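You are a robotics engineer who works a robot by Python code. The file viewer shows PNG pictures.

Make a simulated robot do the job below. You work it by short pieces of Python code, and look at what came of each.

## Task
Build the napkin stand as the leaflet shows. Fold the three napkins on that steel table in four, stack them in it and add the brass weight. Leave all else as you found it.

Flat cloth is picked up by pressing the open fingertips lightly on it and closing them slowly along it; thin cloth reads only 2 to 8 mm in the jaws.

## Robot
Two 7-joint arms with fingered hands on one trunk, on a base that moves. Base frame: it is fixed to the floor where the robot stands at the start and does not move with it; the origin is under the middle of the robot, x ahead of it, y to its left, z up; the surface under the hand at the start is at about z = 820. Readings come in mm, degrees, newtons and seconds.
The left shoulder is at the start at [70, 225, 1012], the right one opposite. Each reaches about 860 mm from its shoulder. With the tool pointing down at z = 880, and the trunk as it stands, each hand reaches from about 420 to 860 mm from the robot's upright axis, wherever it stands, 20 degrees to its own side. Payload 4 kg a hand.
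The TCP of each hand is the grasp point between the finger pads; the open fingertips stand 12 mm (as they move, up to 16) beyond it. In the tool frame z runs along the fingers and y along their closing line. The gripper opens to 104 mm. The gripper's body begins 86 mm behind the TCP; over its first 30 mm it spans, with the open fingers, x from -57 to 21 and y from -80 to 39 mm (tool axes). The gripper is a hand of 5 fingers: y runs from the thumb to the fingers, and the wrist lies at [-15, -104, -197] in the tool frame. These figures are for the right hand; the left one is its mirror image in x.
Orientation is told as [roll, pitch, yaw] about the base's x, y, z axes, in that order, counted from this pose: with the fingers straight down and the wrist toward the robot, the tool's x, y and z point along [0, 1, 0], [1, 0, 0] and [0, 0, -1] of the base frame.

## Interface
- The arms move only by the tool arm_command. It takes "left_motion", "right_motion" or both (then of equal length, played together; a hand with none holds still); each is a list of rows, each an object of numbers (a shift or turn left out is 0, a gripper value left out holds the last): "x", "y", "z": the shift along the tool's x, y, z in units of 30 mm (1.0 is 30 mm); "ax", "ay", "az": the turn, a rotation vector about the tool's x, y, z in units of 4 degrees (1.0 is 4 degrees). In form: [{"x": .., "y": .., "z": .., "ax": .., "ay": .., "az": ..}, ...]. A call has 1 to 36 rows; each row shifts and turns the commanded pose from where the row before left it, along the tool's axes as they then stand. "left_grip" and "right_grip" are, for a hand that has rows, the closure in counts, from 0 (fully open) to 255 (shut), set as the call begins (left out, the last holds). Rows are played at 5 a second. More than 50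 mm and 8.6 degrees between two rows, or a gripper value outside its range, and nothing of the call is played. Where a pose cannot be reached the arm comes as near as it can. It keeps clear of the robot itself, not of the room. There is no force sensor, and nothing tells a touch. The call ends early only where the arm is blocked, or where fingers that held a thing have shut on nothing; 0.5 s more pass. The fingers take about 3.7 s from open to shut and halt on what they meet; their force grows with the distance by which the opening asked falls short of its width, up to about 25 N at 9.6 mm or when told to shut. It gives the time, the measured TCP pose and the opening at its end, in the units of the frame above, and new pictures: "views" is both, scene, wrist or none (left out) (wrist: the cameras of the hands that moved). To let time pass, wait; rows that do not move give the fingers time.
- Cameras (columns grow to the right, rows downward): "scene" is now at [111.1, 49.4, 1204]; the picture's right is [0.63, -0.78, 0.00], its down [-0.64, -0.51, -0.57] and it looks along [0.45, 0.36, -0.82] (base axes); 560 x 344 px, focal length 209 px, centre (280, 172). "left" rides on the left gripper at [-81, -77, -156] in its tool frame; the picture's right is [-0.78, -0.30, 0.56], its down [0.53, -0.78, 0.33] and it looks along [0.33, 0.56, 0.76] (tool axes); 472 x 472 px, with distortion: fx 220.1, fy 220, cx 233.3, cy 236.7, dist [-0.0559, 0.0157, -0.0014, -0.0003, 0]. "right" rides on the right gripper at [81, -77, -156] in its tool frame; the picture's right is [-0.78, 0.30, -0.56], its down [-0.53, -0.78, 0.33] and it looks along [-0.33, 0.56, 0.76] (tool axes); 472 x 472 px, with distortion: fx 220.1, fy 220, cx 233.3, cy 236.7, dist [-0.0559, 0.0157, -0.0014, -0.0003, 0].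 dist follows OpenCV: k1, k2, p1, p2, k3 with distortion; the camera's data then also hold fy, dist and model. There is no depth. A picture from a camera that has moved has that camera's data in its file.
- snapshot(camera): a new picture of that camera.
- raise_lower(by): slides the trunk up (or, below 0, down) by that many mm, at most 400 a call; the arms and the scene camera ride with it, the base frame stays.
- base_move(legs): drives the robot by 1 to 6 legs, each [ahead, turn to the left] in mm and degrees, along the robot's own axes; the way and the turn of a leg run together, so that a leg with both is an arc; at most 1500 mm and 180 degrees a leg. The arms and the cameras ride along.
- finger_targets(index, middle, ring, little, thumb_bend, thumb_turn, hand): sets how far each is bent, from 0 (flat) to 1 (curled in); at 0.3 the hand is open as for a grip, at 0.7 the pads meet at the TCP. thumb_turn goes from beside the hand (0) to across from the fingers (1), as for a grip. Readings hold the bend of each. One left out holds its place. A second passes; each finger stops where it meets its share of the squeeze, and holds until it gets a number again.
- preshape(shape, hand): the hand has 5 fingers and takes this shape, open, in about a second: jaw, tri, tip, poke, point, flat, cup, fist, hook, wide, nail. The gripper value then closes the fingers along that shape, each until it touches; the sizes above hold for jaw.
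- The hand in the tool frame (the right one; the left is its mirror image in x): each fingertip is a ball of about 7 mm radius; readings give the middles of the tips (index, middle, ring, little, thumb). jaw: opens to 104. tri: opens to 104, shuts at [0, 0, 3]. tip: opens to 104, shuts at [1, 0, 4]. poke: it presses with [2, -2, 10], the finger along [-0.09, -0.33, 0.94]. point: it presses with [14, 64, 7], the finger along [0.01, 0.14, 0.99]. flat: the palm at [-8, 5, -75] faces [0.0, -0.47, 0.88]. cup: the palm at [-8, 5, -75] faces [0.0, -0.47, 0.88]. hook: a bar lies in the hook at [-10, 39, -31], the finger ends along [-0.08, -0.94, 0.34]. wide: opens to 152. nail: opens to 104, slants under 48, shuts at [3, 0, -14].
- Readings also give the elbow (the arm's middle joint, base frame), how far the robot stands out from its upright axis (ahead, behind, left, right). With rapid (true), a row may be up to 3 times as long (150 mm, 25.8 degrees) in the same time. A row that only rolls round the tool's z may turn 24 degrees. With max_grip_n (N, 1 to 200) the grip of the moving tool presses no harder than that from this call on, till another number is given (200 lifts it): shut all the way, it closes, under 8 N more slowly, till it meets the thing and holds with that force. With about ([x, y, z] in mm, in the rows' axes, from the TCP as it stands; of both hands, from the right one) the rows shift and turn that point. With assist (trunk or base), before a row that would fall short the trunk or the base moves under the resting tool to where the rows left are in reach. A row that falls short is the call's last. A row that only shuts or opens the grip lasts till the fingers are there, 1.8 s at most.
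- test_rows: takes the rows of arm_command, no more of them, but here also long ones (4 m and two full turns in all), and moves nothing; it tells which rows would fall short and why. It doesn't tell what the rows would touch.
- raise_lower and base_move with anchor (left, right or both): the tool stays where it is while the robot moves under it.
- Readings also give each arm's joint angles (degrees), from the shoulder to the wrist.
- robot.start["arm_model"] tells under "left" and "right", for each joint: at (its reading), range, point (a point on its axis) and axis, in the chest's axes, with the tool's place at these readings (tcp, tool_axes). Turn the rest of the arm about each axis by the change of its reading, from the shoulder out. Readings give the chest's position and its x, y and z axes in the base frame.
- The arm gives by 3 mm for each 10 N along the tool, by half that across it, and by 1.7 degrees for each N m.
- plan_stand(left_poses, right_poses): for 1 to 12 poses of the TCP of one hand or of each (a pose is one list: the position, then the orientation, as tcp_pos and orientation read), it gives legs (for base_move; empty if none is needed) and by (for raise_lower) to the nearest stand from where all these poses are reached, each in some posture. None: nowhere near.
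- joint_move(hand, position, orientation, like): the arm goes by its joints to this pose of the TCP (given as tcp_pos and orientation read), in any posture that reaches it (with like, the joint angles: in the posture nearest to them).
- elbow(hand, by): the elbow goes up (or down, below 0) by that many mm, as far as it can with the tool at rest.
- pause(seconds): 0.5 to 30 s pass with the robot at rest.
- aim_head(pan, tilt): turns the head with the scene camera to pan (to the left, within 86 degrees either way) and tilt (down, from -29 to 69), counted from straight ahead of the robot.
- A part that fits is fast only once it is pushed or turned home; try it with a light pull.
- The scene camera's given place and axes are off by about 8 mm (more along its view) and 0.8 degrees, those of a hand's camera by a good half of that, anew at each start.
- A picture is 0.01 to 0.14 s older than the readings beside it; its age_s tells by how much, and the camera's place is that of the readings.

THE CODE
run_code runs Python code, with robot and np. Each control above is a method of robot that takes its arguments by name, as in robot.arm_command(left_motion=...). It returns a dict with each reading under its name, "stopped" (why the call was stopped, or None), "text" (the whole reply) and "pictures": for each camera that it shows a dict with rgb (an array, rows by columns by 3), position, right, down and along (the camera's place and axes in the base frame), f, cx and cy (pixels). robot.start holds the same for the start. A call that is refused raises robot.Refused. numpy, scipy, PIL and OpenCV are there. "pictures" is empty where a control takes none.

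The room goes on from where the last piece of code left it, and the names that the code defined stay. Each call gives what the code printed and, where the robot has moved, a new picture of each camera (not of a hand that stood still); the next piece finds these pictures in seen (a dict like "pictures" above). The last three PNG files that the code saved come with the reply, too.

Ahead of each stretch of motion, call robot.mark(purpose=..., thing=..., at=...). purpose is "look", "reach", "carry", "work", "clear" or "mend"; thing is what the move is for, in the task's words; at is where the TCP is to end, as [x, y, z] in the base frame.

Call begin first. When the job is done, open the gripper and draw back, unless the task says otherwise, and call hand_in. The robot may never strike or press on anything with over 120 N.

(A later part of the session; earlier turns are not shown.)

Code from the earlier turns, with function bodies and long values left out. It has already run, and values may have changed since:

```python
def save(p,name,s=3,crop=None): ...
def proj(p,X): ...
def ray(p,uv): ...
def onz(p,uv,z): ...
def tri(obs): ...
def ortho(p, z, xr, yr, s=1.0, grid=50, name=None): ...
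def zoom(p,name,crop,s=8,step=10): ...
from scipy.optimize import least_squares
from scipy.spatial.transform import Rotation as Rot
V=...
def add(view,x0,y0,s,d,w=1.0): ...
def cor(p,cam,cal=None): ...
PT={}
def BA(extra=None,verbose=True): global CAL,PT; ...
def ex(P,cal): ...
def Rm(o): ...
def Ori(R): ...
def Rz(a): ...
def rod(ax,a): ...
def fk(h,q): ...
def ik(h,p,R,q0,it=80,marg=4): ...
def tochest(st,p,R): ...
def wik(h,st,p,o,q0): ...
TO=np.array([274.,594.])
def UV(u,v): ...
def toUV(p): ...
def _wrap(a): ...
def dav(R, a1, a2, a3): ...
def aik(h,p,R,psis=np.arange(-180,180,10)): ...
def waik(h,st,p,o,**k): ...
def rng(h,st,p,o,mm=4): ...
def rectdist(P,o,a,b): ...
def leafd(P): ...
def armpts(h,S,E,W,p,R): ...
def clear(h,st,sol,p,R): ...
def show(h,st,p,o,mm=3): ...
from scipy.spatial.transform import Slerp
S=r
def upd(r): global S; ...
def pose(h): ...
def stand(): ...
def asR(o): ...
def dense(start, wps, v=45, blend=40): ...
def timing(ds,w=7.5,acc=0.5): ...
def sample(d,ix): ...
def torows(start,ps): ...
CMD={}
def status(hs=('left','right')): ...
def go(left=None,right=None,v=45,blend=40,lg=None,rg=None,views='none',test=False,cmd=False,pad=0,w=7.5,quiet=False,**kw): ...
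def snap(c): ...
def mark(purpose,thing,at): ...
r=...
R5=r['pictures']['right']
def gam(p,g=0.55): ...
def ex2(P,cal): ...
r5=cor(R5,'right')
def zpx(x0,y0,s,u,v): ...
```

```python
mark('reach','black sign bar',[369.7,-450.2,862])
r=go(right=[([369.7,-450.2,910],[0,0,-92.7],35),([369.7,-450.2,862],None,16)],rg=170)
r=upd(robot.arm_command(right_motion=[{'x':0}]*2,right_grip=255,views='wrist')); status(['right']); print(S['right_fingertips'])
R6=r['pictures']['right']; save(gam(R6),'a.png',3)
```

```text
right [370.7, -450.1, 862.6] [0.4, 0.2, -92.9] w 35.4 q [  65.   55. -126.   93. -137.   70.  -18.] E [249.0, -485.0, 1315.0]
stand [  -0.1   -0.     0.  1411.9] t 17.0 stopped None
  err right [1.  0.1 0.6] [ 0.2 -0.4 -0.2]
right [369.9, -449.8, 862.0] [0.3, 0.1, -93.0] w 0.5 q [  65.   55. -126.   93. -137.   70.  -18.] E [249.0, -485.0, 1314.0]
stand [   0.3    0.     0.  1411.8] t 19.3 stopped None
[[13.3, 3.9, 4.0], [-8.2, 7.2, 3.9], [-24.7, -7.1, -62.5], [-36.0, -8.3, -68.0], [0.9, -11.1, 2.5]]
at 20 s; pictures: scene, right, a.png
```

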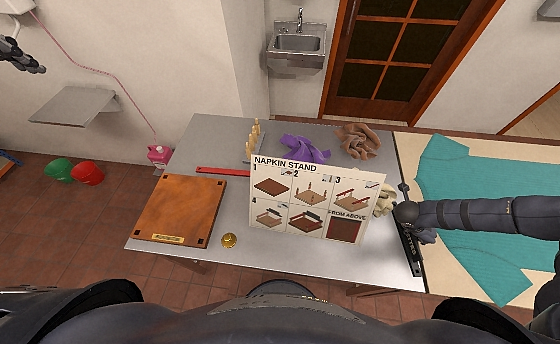

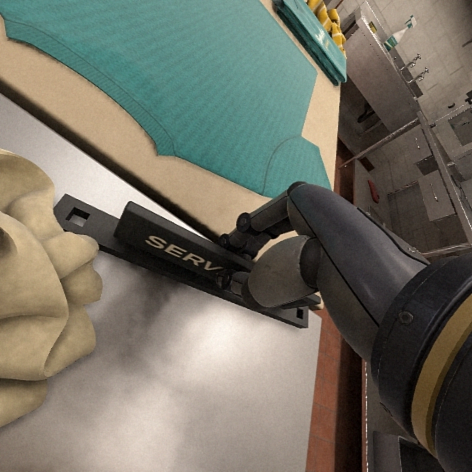

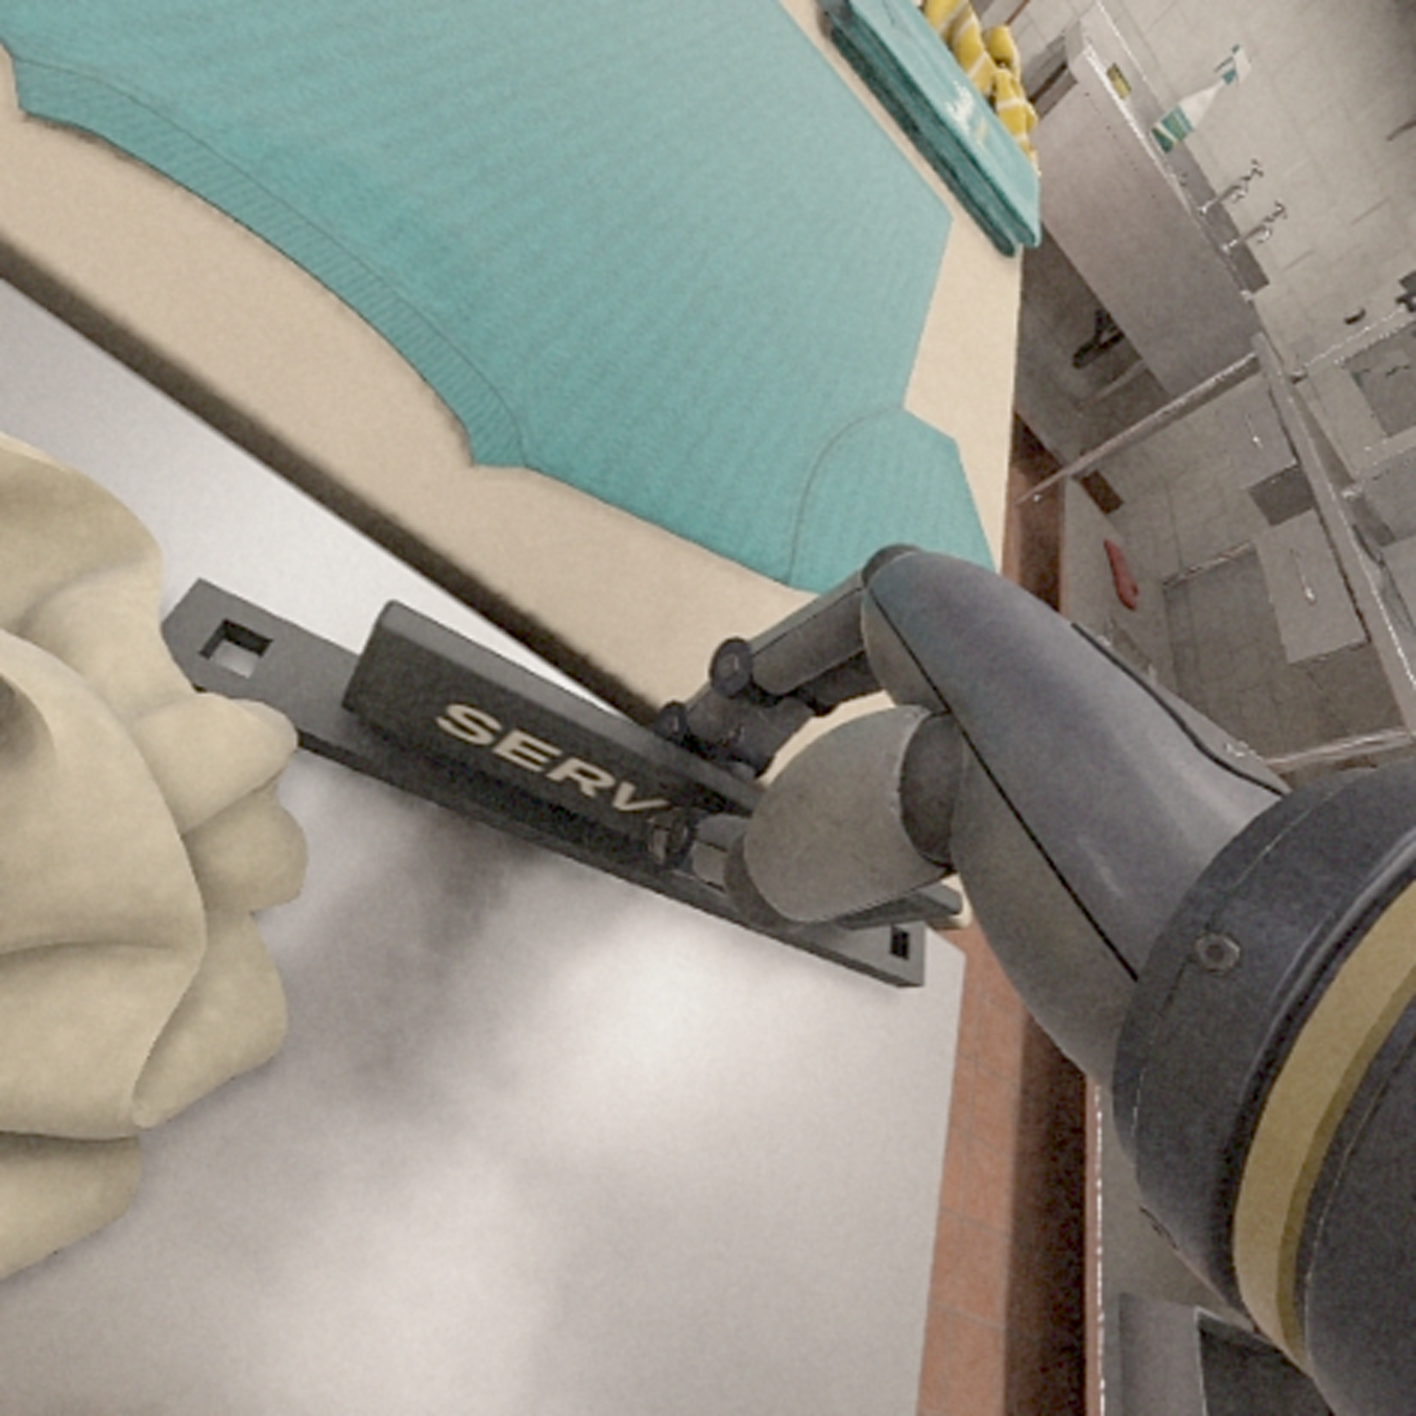

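```python
r6=cor(R6,'right')
print(onz(r6,[zpx(0,0,3,236,648),zpx(0,0,3,899,943),zpx(0,0,3,201,578),zpx(0,0,3,922,985)],831))
mark('carry','black sign bar',[420,-330,1330])
r=go(right=[([369.7,-452,900],[0,0,-92.7],20),([365,-455,1130],None),([420,-330,1330],[0,0,-10])],views='both',blend=80)
print(S['right_fingertips'])
R7=r['pictures']['right']; save(gam(R7),'a.png',3)
```

```text
[[ 491.95 -439.18  831.  ]
 [ 247.95 -454.11  831.  ]
 [ 508.31 -451.38  831.  ]
 [ 232.41 -442.55  831.  ]]
right [420.7, -328.1, 1329.9] [-0.3, -0.1, -9.7] w 0.8 q [ 113.   84.  -88.  134. -103.   87. -121.] E [122.0, -551.0, 1438.0]
stand [   0.4   -0.     0.  1415.3] t 24.4 stopped None
  err right [ 0.7  1.9 -0.1] [-0.3 -0.   0.3]
[[8.7, 5.8, 3.2], [-10.6, 7.3, 3.8], [-25.1, -4.0, -66.0], [-36.7, -6.0, -71.4], [-0.2, -10.4, 2.0]]
at 24 s; pictures: scene, right, a.png
```

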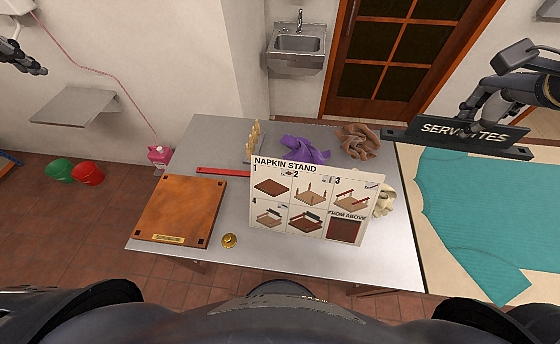

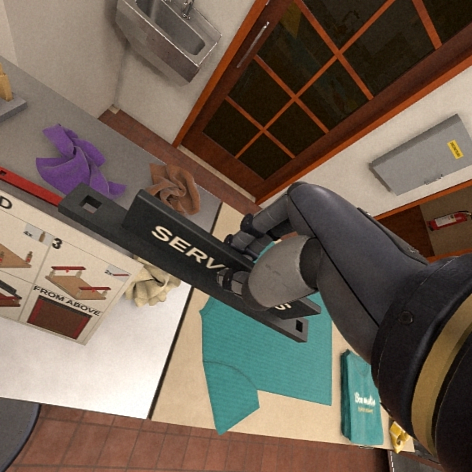

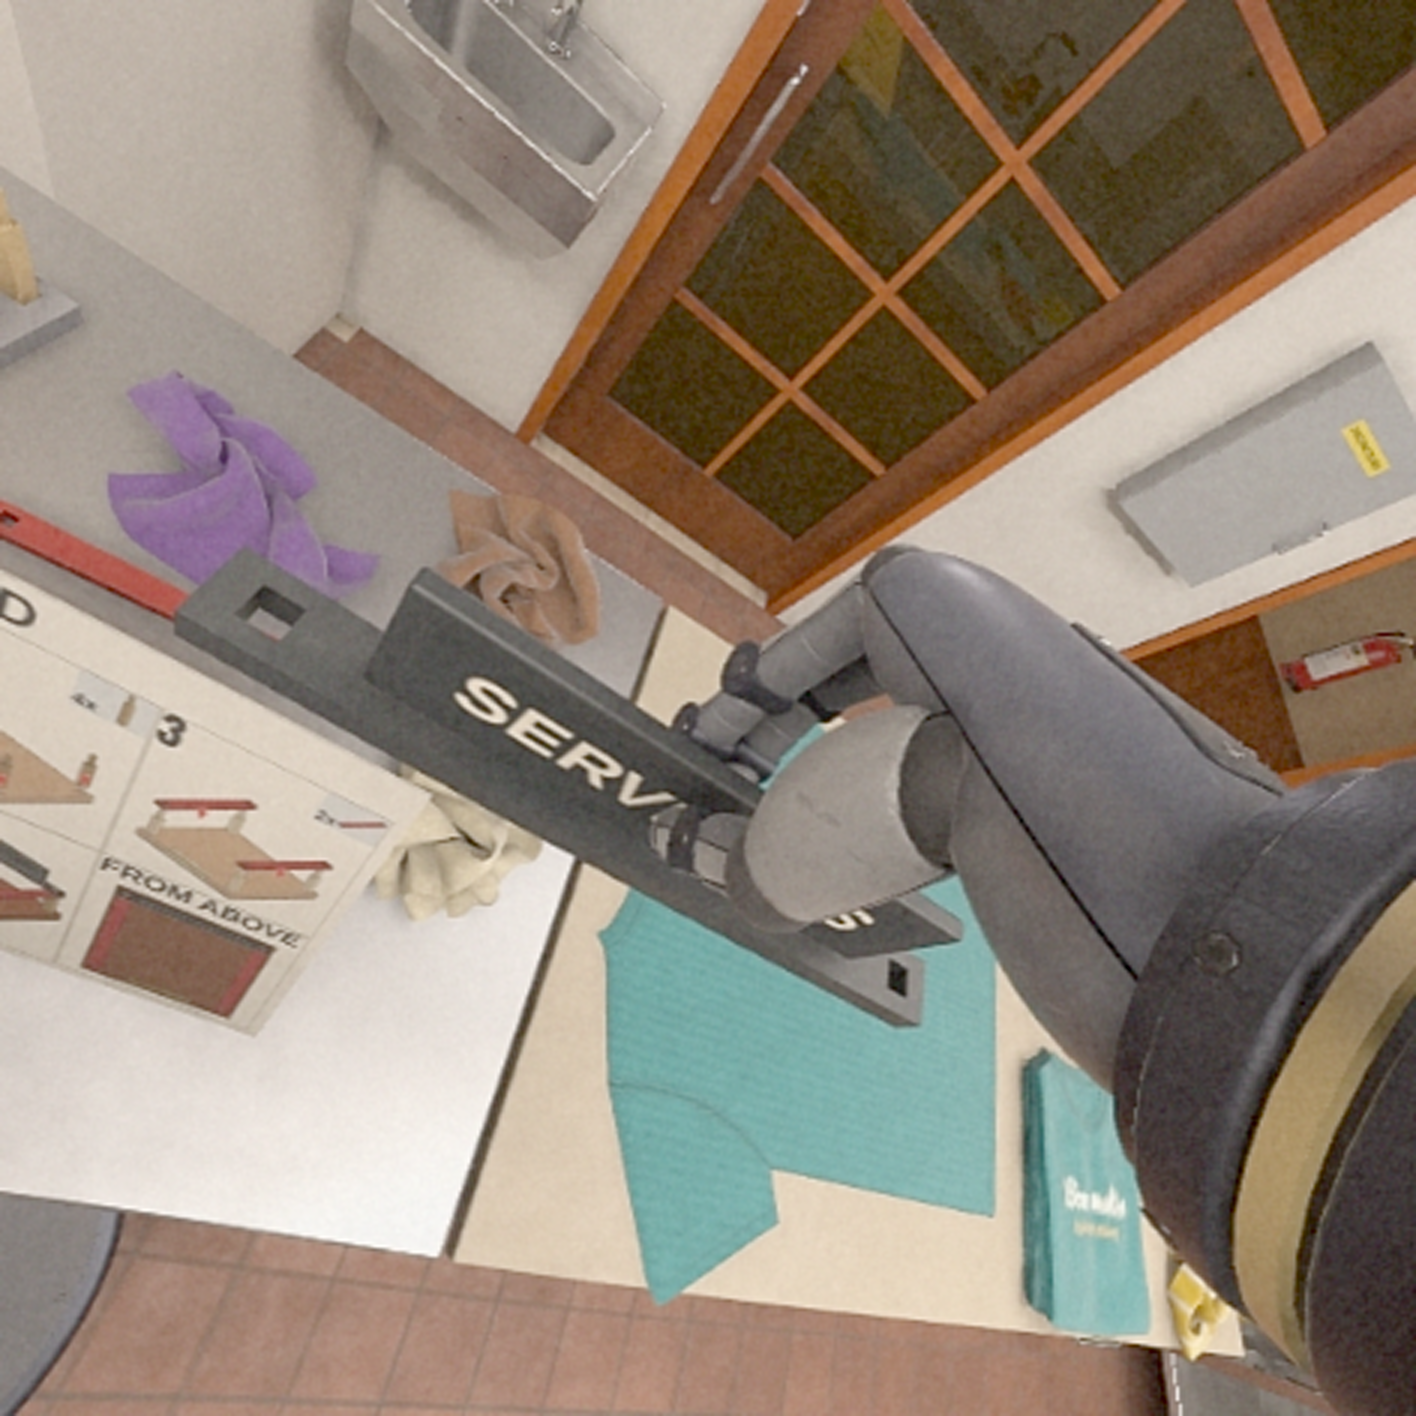

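```python
mark('look','way to the left end of the steel table',pose('left')[0])
r=upd(robot.aim_head(pan=86,tilt=30)); H8=r['pictures']['scene']; save(H8,'a.png',3)
_=ortho(cor(H8,'scene'),0,(-2000,1500),(-200,3500),0.35,grid=250,name='b.png')
print(S['stands out'])
```

```text
[480.0, 270.0, 620.0, 620.0]
at 26 s; pictures: scene, a.png, b.png
```

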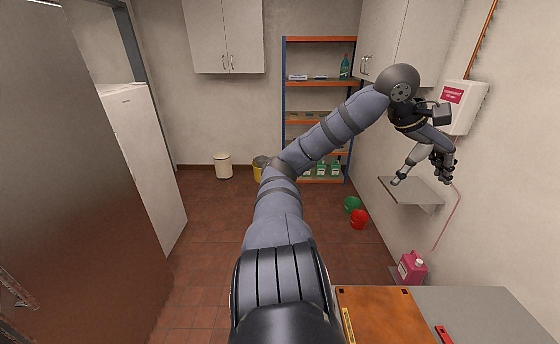

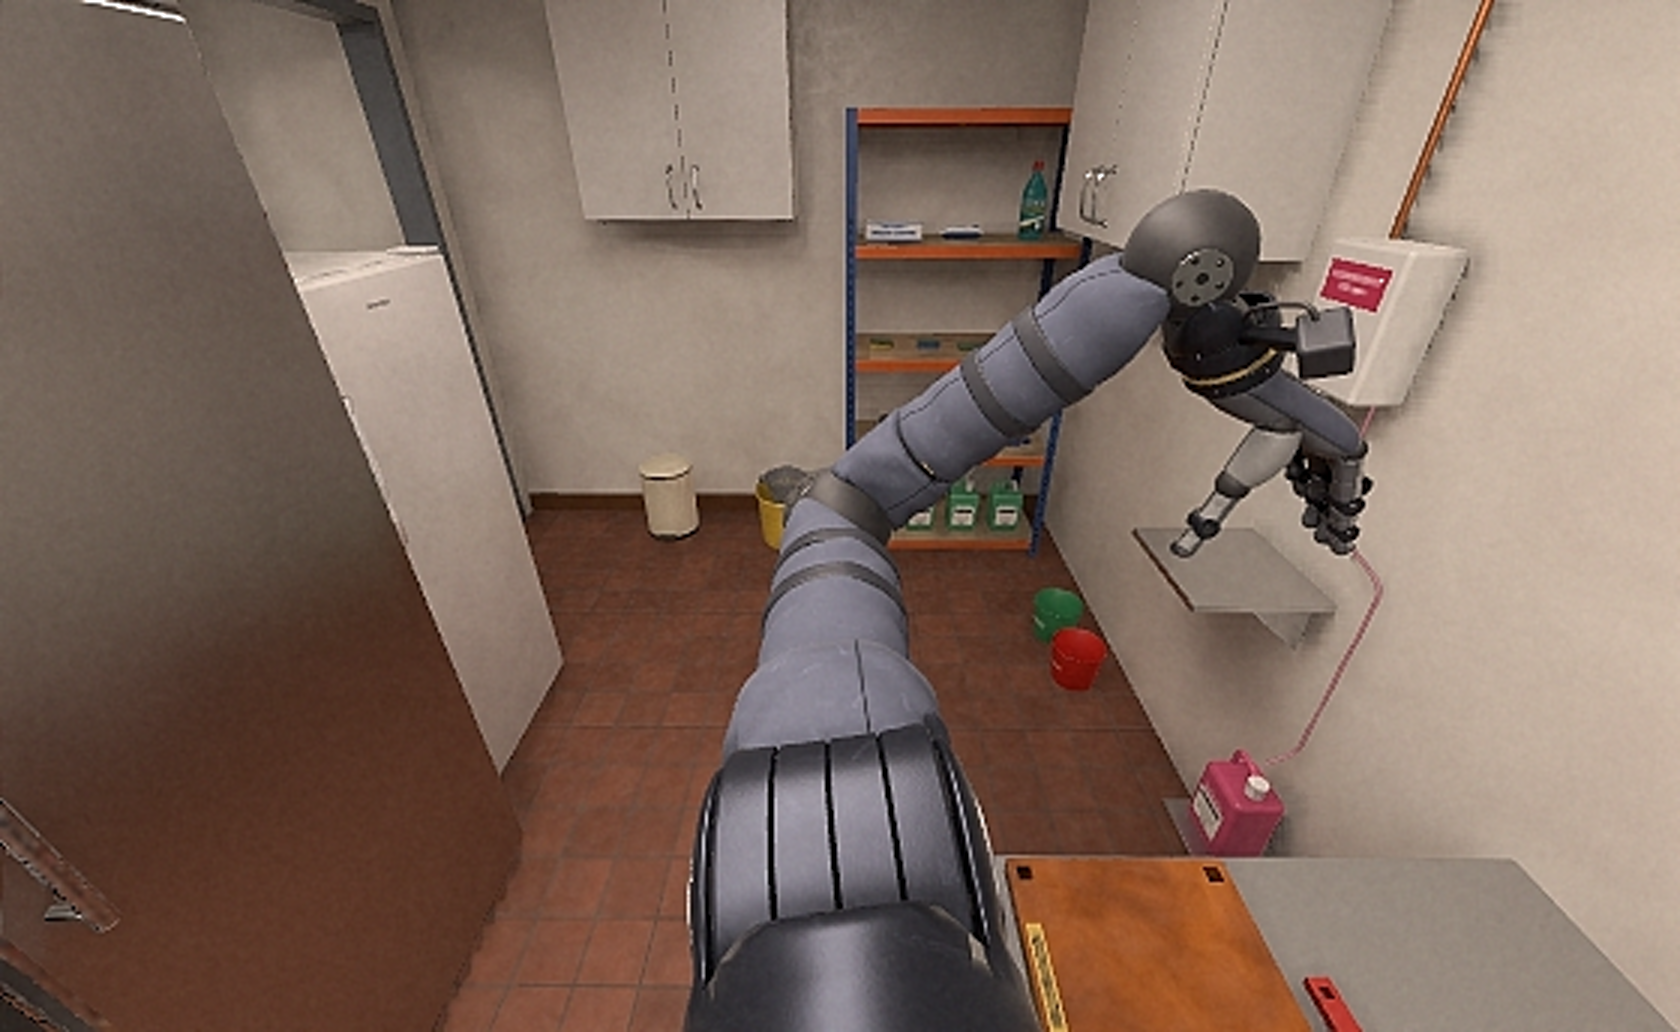

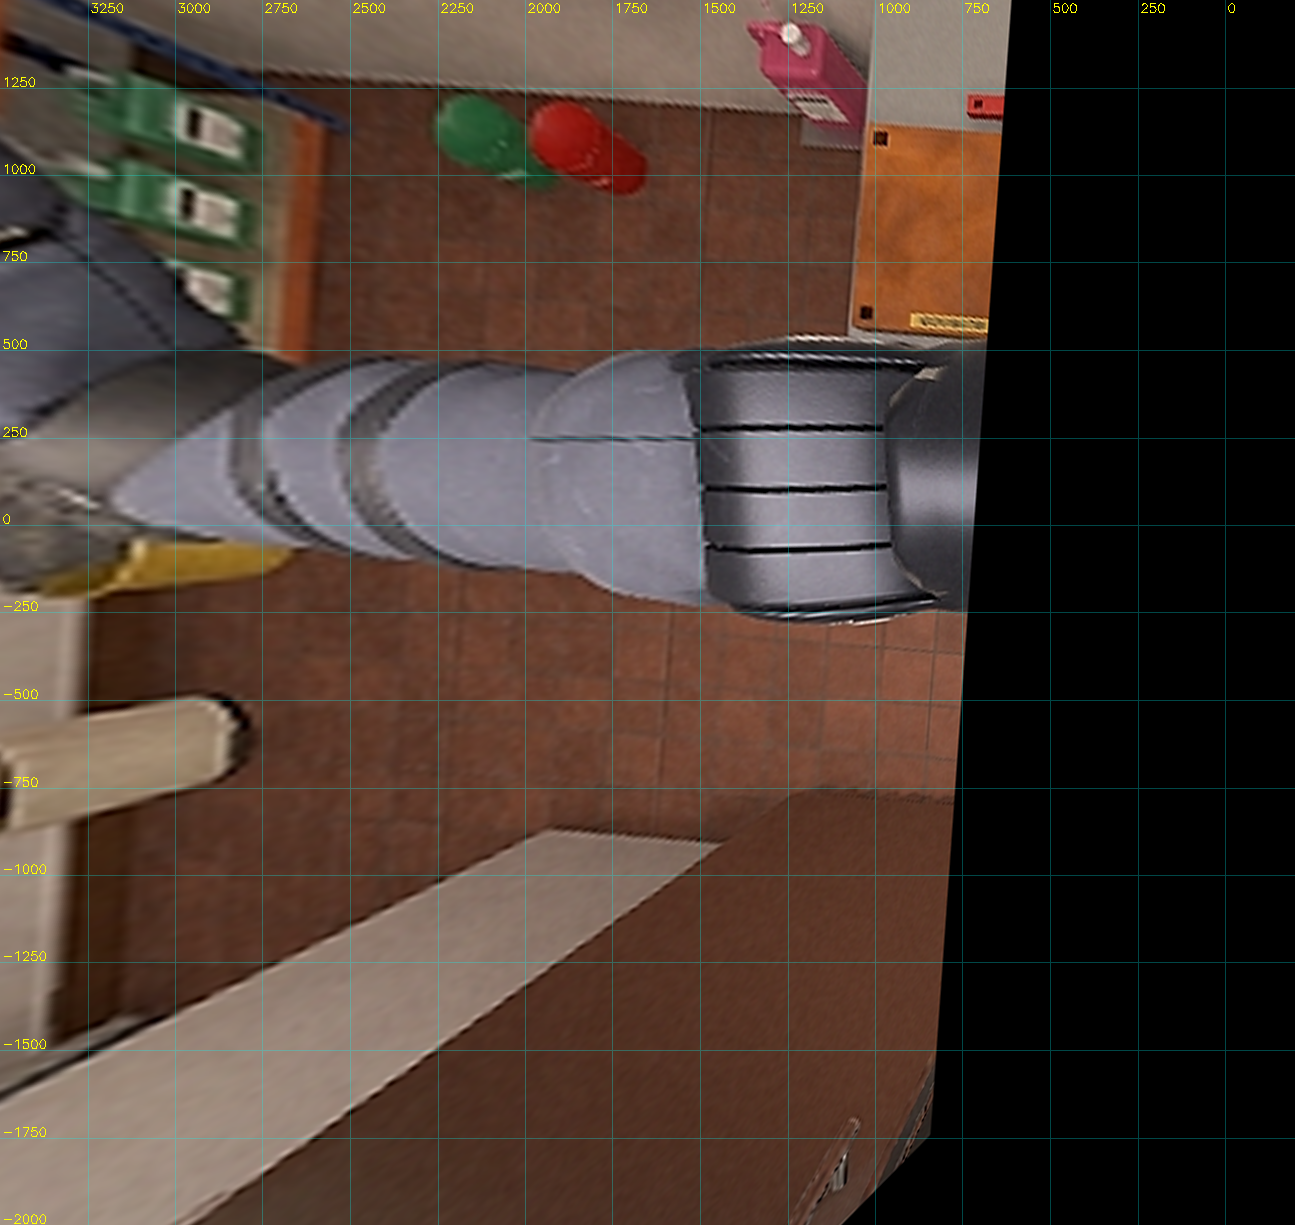

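```python
mark('carry','black sign bar',[470,-190,1190])
r=go(left=[([560,240,1200],[0,0,0])],right=[([480,-200,1190],[0,0,0])])
print(S['stands out'])
show('left',stand(),*[pose('left')[0],[0,0,0]])
show('right',stand(),*[pose('right')[0],[0,0,0]])
```

```text
left [560.8, 239.9, 1200.4] [0.2, 0.0, -0.2] w 103.7 q [-50. 136.  34. 113.  65. -41.  79.] E [270.0, 445.0, 1558.0]
right [480.3, -200.2, 1189.1] [0.0, 0.3, -0.2] w 1.4 q [  95.   59. -101.  130. -129.   73. -102.] E [256.0, -498.0, 1425.0]
stand [  -0.1   -0.     0.  1413.5] t 29.3 stopped None
  err left [ 0.8 -0.1  0.4] [ 0.2 -0.  -0.2]
  err right [ 0.3 -0.2 -0.9] [ 0.   0.3 -0.2]
[640.0, 270.0, 530.0, 560.0]
left st [  -0.   -0.    0. 1414.] p [ 561.  240. 1200.] [0, 0, 0] d 388
    -20 [  36.  -13.   16.  113.  -13. -108.  -21.] mg 7 E [ 276.  153. 1166.] clr (184, 285, 458)
    -10 [  35.   -6.   10.  113.   -5. -109.  -12.] mg 6 E [ 273.  196. 1154.] clr (184, 273, 458)
    0 [  34.    2.    4.  113.    3. -110.   -3.] mg 5 E [ 269.  240. 1150.] clr (184, 269, 458)
    10 [  34.   11.   -2.  113.   11. -108.    6.] mg 7 E [ 266.  284. 1154.] clr (184, 273, 458)
    20 [  34.   19.   -8.  113.   19. -106.   15.] mg 9 E [ 263.  327. 1166.] clr (184, 285, 458)
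    30 [  36.   26.  -15.  113.   26. -103.   23.] mg 12 E [ 261.  367. 1184.] clr (184, 303, 458)
    40 [ 39.  34. -22. 113.  33. -99.  31.] mg 16 E [ 259.  404. 1210.] clr (184, 329, 458)
    50 [ 44.  41. -31. 113.  39. -94.  38.] mg 21 E [ 258.  435. 1241.] clr (184, 360, 458)
    60 [ 50.  48. -42. 113.  44. -88.  44.] mg 27 E [ 257.  461. 1278.] clr (184, 397, 458)
    70 [ 60.  53. -55. 113.  49. -82.  50.] mg 31 E [ 257.  480. 1318.] clr (184, 434, 458)
    80 [ 72.  57. -71. 113.  53. -75.  56.] mg 31 E [ 258.  491. 1361.] clr (184, 434, 458)
    90 [ 87.  58. -90. 113.  56. -68.  61.] mg 31 E [ 260.  495. 1405.] clr (184, 434, 458)
    100 [ 102.   57. -108.  113.   59.  -61.   66.] mg 31 E [ 262.  492. 1449.] clr (184, 434, 458)
    110 [ 115.   53. -125.  113.   62.  -54.   71.] mg 22 E [ 264.  480. 1492.] clr (184, 434, 458)
    120 [-55. 132.  42. 113.  64. -46.  76.] mg 11 E [ 268.  462. 1532.] clr (184, 434, 458)
    120 [ 125.   48. -138.  113.   64.  -46.   76.] mg 9 E [ 268.  462. 1532.] clr (184, 434, 458)
    130 [-49. 138.  31. 113.  65. -38.  82.] mg 9 E [ 271.  436. 1569.] clr (184, 434, 458)
right st [  -0.   -0.    0. 1414.] p [ 480. -200. 1189.] [0, 0, 0] d 307
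    30 [  28.   25.  -17.  130. -158.  111. -149.] mg 4 E [ 227. -361. 1156.] clr (119, 275, 999)
    40 [  31.   33.  -24.  130. -151.  107. -140.] mg 8 E [ 230. -401. 1184.] clr (119, 303, 999)
    50 [  36.   41.  -32.  130. -145.  102. -132.] mg 13 E [ 235. -435. 1218.] clr (119, 337, 999)
    60 [  44.   48.  -42.  130. -140.   97. -125.] mg 14 E [ 239. -463. 1258.] clr (119, 377, 999)
    70 [  54.   54.  -55.  130. -136.   90. -118.] mg 14 E [ 244. -484. 1302.] clr (119, 421, 999)
    80 [  68.   58.  -71.  130. -133.   84. -111.] mg 14 E [ 248. -496. 1350.] clr (119, 423, 999)
    90 [  85.   60.  -90.  130. -130.   77. -105.] mg 14 E [ 253. -500. 1398.] clr (119, 423, 999)
    100 [ 102.   58. -110.  130. -128.   70.  -99.] mg 14 E [ 257. -496. 1447.] clr (119, 423, 999)
    110 [ 116.   54. -126.  130. -127.   62.  -92.] mg 14 E [ 261. -483. 1494.] clr (119, 423, 999)
    120 [ -54.  132.   41.  130. -127.   55.  -86.] mg 12 E [ 264. -462. 1538.] clr (119, 423, 999)
    120 [ 126.   48. -139.  130. -127.   55.  -86.] mg 8 E [ 264. -462. 1538.] clr (119, 423, 999)
    130 [ -46.  139.   31.  130. -128.   47.  -79.] mg 8 E [ 266. -434. 1578.] clr (119, 423, 999)
at 29 s; pictures: scene, right, left
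```

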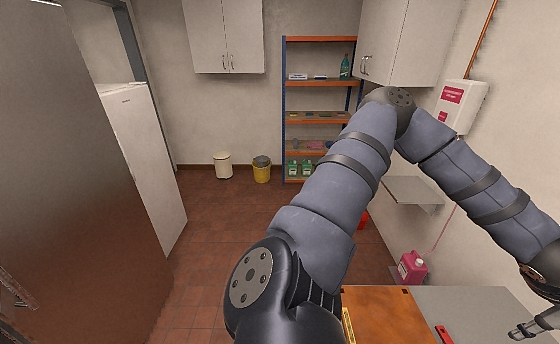

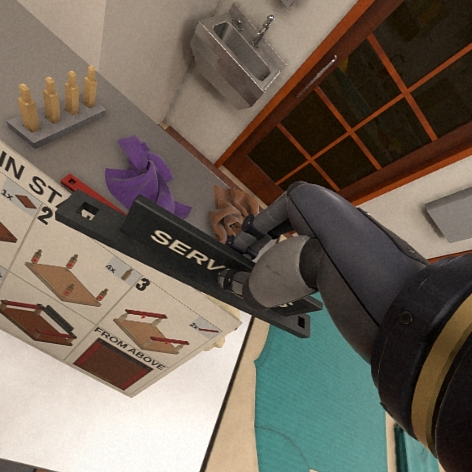

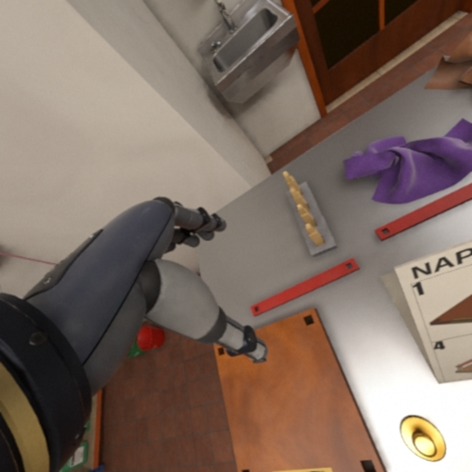

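```python
def simlegs(st,legs):
    x,y,h=st[:3]; tr=[(x,y,h)]
    for a,t in legs:
        for i in range(40):
            h+=t/80; x+=a/40*np.cos(np.radians(h)); y+=a/40*np.sin(np.radians(h)); h+=t/80; tr.append((x,y,h))
    return np.array(tr)
tgt=UV(190,-315); print(tgt)
def ff(z): 
    legs=[[0,-84],[-560,0],[z[0],-90],[z[1],0],[110,77]]; return simlegs(stand(),legs)[-1,:2]-tgt
z=least_squares(ff,[-597,-200]).x
legs=[[0,-84],[-560,0],[float(z[0]),-90],[float(z[1]),0],[110,77]]; tr=simlegs(stand(),legs); print(legs,tr[-1],'min leg dist',np.linalg.norm(tr[:,:2]-[300,560],axis=1).min(), 'corner',np.linalg.norm(tr[:,:2]-TO,axis=1).min())
mark('reach','wooden posts',[844,154,1000])
r=upd(robot.base_move(legs=legs)); print(r['text'])
```

```text
[488.65 892.75]
[[0, -84], [-560, 0], [-534.366650930404, -90], [-318.9375409693067, 0], [110, 77]] [488.65 892.75 -97.  ] min leg dist 357.04998413008724 corner 334.30463279096546
clock: 45.7
left_tcp_pos: [652.8, 311.6, 1200.3]
left_orientation: [0.2, 0.1, -97.5]
left_gripper_width: 103.7
left_shape: jaw
left_bend: [0.3, 0.3, 0.3, 0.3, 0.3, 0.97]
left_fingertips: [[-6.4, 58.1, 2.4], [10.7, 59.3, 4.2], [27.5, 59.8, 0.0], [43.9, 56.9, -19.6], [-1.0, -59.2, 2.8]]
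left_joint angles: [-50.4, 136.4, 34.5, 112.7, 64.5, -41.3, 80.0]
left_elbow: [894.0, 572.0, 1558.0]
right_tcp_pos: [226.9, 450.8, 1189.4]
right_orientation: [0.1, 0.4, -97.5]
right_gripper_width: 1.1
right_shape: tri
right_bend: [0.71, 0.69, 1.0, 1.0, 0.67, 1.0]
right_fingertips: [[7.1, 3.9, 2.8], [-7.2, 8.6, 4.8], [-25.1, -4.0, -66.0], [-36.7, -6.0, -71.4], [-6.1, -9.6, 2.5]]
right_joint angles: [94.5, 59.5, -100.7, 129.7, -128.5, 72.6, -102.3]
right_elbow: [-39.0, 715.0, 1424.0]
trunk travel left (down, up): [-909.0, 31.0]
robot x, y, heading: [489.5, 899.1, -97.6]
stands out: [640.0, 270.0, 530.0, 570.0]
chest position: [490.3, 899.8, 1413.5]
chest axes: [[-0.1345, -0.9909, -0.0002], [0.9909, -0.1345, -0.0001], [0.0001, -0.0002, 1.0]]
head pan, tilt: [85.9, 30.1]
cut short: leg 3
at 46 s; pictures: scene, right, left
```

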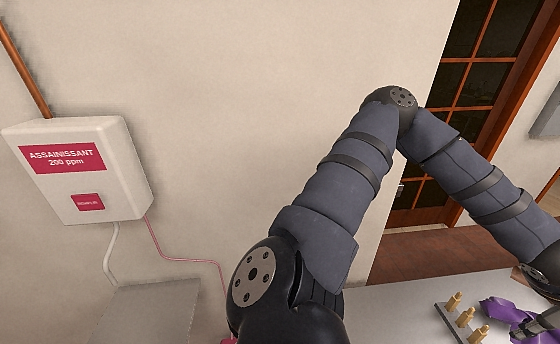

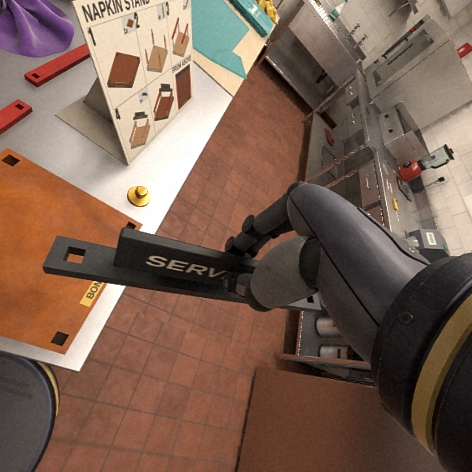

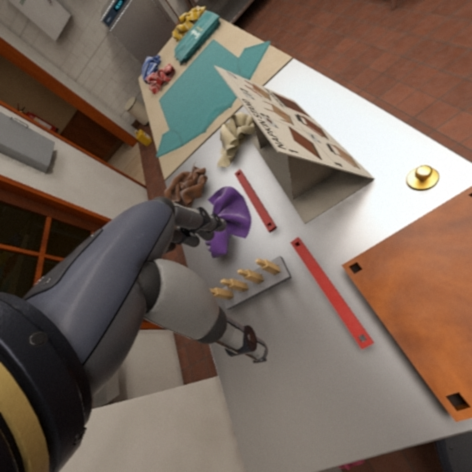

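```python
mark('look','base board and sign bar',pose('right')[0])
r=upd(robot.aim_head(pan=5,tilt=60)); H9=r['pictures']['scene']; R9=snap('right'); L9=snap('left')
save(gam(H9,0.8),'a.png',3); zoom(gam(R9),'b.png',(30,210,340,330),5); save(L9,'c.png',3); print(S['right_fingertips'])
```

```text
[[8.7, 7.2, 3.1], [-9.2, 7.2, 4.4], [-25.1, -4.0, -66.0], [-36.7, -6.0, -71.4], [-0.1, -9.9, 1.4]]
at 48 s; pictures: scene, a.png, b.png, c.png
```

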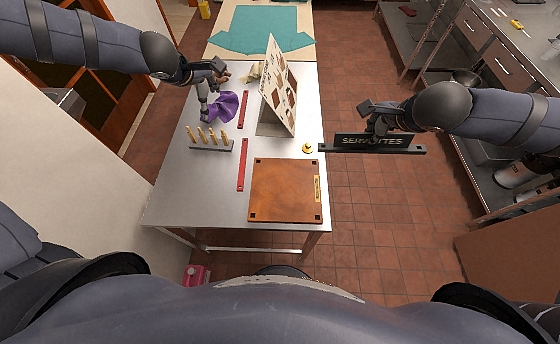

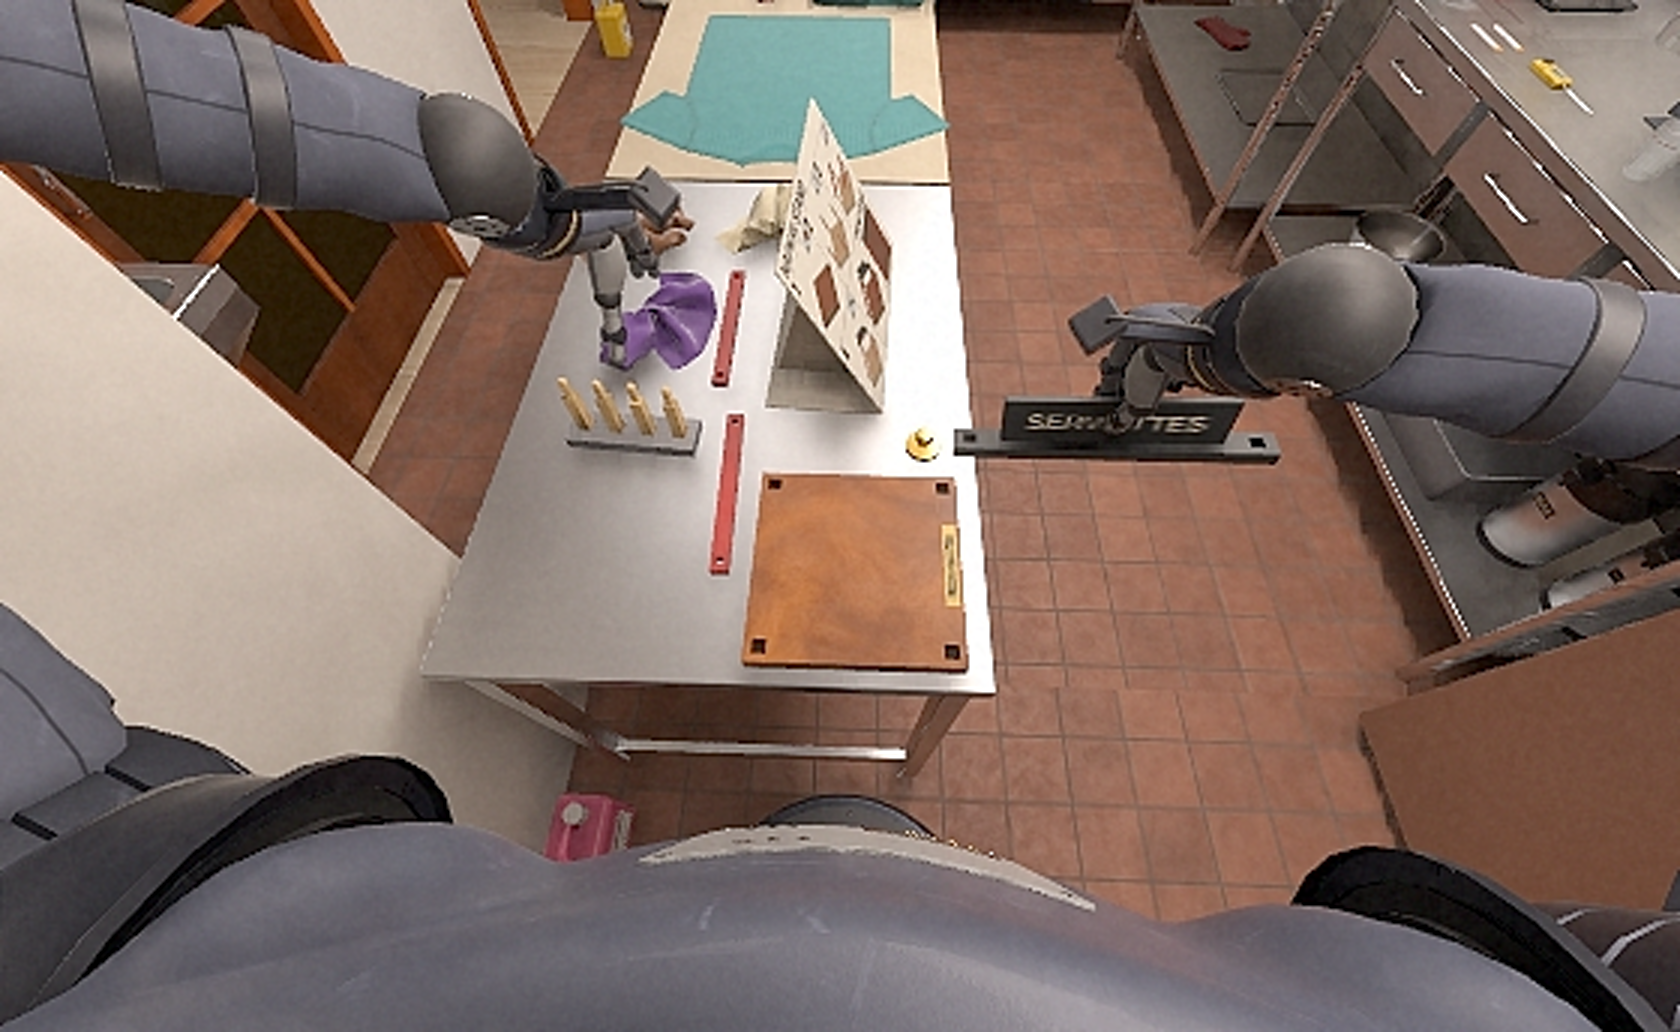

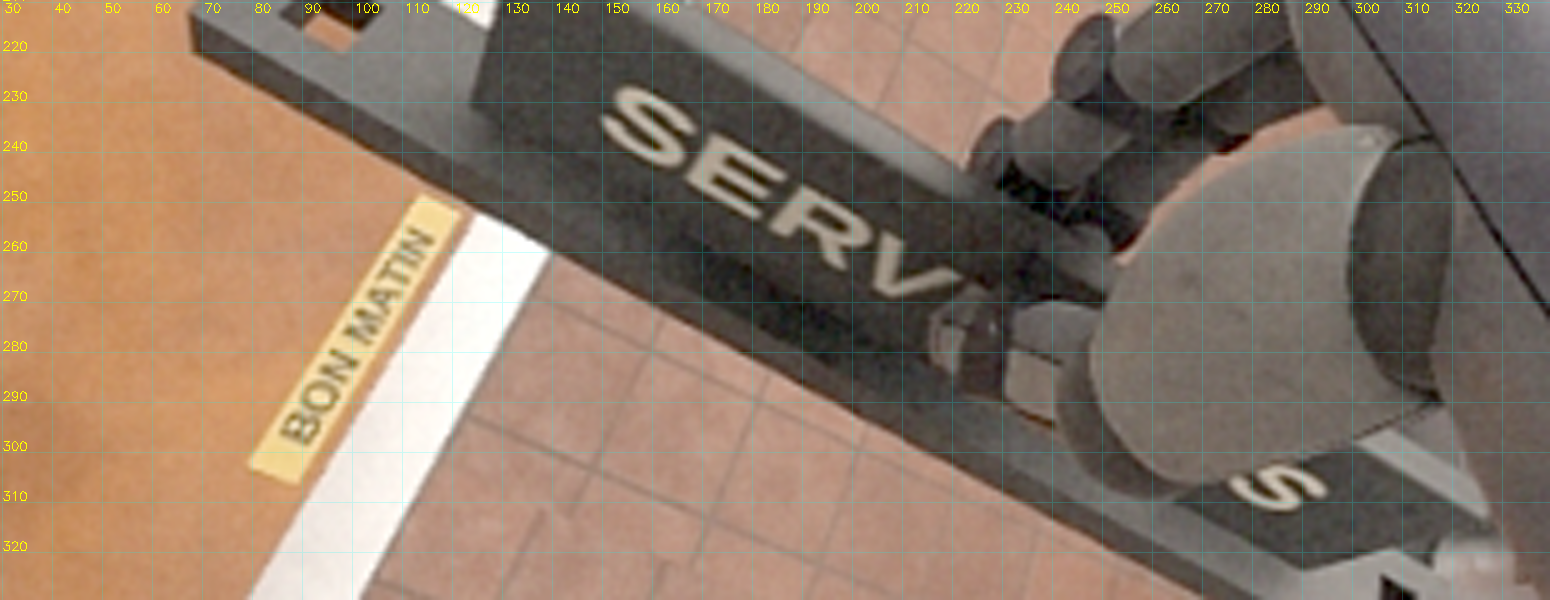

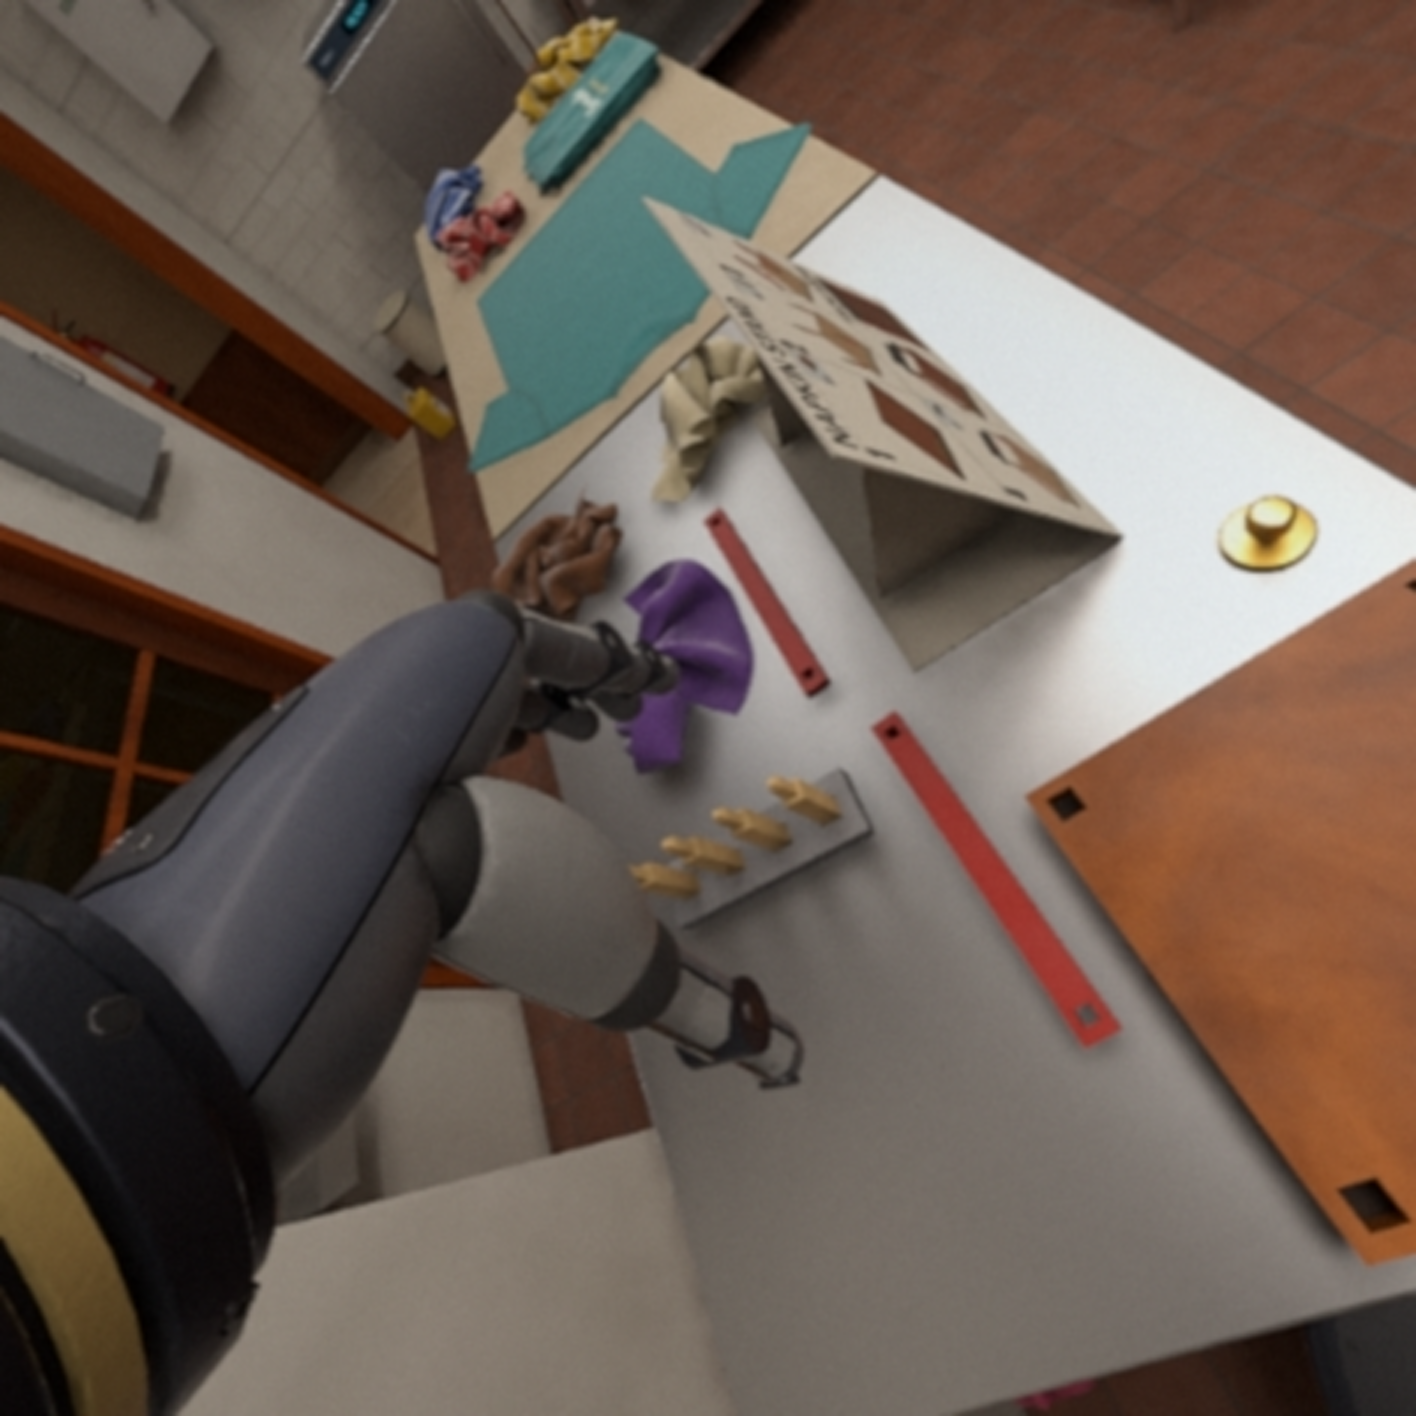

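```python
for i in range(5):
    r=upd(robot.pause(seconds=0.5)); f=S['right_fingertips']; print(S['clock'],f[0],f[1],f[4],S['right_gripper_width'])
def blob(p,uv,rad=7,ch=0):
    im=p['rgb'][...,ch].astype(float); u,v=int(round(uv[0])),int(round(uv[1]))
    w=im[max(v-rad,0):v+rad+1,max(u-rad,0):u+rad+1]; yy,xx=np.mgrid[max(v-rad,0):max(v-rad,0)+w.shape[0],max(u-rad,0):max(u-rad,0)+w.shape[1]]
    from scipy import ndimage as ndi
    bg=np.median(w[w>np.percentile(w,40)]); lo=w.min(); m=w<(bg+lo)/2
    lab,n=ndi.label(m); cs=[np.hypot(xx[lab==i].mean()-uv[0],yy[lab==i].mean()-uv[1]) for i in range(1,n+1)]
    m=lab==1+int(np.argmin(cs)); core=np.median(w[m]); m=ndi.binary_dilation(m,iterations=1)
    a=np.clip((bg-w)/(bg-core),0,1)*m
    return np.array([(a*xx).sum(),(a*yy).sum()])/a.sum()
h9=cor(H9,'scene'); l9=cor(L9,'left')
for k in ['hFL','hFR','hBL','hBR']:
    uv=proj(h9,PT[k])[0]; b=blob(H9,uv,5); print(k,uv,b,onz(h9,b,845.7)[0]-PT[k])
for k in ['hBL','hBR','r1R','r2L']:
    uv=proj(l9,PT[k])[0]; b=blob(L9,uv,12 if k[0]=='h' else 4); print(k,uv,b,onz(l9,b,PT[k][2])[0]-PT[k])
```

```text
48.1 [4.5, 8.0, 3.9] [-8.6, 3.9, 3.3] [2.1, -9.8, 3.0] 1.6
48.6 [10.1, 6.6, 3.4] [-12.0, 5.8, 4.1] [2.1, -11.2, 3.8] 0.8
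49.1 [9.0, 6.1, 4.8] [-9.0, 7.3, 4.3] [0.2, -10.8, 2.5] 0.0
49.6 [5.8, 6.6, 3.5] [-11.9, 4.6, 2.5] [1.4, -10.8, 2.9] 1.4
50.1 [11.8, 4.6, 4.3] [-10.7, 7.0, 4.0] [-0.6, -11.4, 3.7] 0.5
hFL [318.38 218.54] [317.01 216.91] [ 4.27 -6.53 -0.02]
hFR [315.   163.54] [313.73 162.36] [ 4.72 -6.34 -0.06]
hBL [253.37 216.45] [252.34 214.88] [ 3.98 -6.37 -0.05]
hBR [258.84 161.96] [257.82 160.84] [ 4.48 -6.16 -0.15]
hBL [460.58 401.29] [457.76 401.21] [ 2.96 -1.21  0.  ]
hBR [356.55 267.  ] [355.12 267.54] [ 2.86 -0.77  0.  ]
r1R [298.06 243.49] [296.96 243.75] [ 2.58 -1.32  0.  ]
r2L [269.88 224.17] [269.04 224.12] [ 1.82 -1.97  0.  ]
at 50 s; pictures: scene
```

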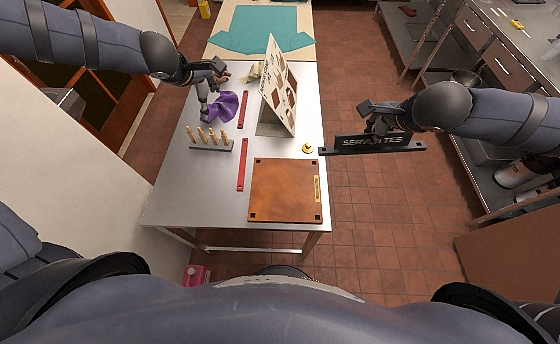

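```python
c=UV(178,163)
mark('carry','black sign bar',[*c,889])
upd(robot.raise_lower(by=-113))
r=go(right=[([*c,990],[0,0,-94.6]),([*c,910],None,25)],blend=60)
r=upd(robot.arm_command(right_motion=[{'x':0}]*3,right_grip=255,max_grip_n=8,views='both'))
for i in range(3):
    f=S['right_fingertips']; print(S['clock'],f[0],f[1],f[4],S['right_gripper_width']); upd(robot.pause(seconds=0.5))
R10=snap('right'); save(gam(R10),'a.png',3)
```

```text
right [439.5, 417.8, 909.8] [-0.1, 0.0, -94.4] w 0.3 q [  74.   16. -108.  104. -150.   76.  -80.] E [142.0, 566.0, 1206.0]
stand [ 490.2  899.8  -97.7 1300.5] t 55.2 stopped None
  err right [ 1.1  0.6 -0.2] [0.  0.1 0.2]
56.3 [8.6, 7.4, 4.2] [-8.9, 6.4, 4.3] [0.5, -11.8, 2.8] 2.7
56.8 [8.6, 7.4, 4.2] [-8.9, 6.4, 4.3] [0.5, -11.8, 2.8] 1.9
57.3 [10.1, 5.8, 5.2] [-8.9, 6.4, 4.3] [0.7, -11.7, 4.6] 0.0
at 58 s; pictures: scene, right, left, a.png
```

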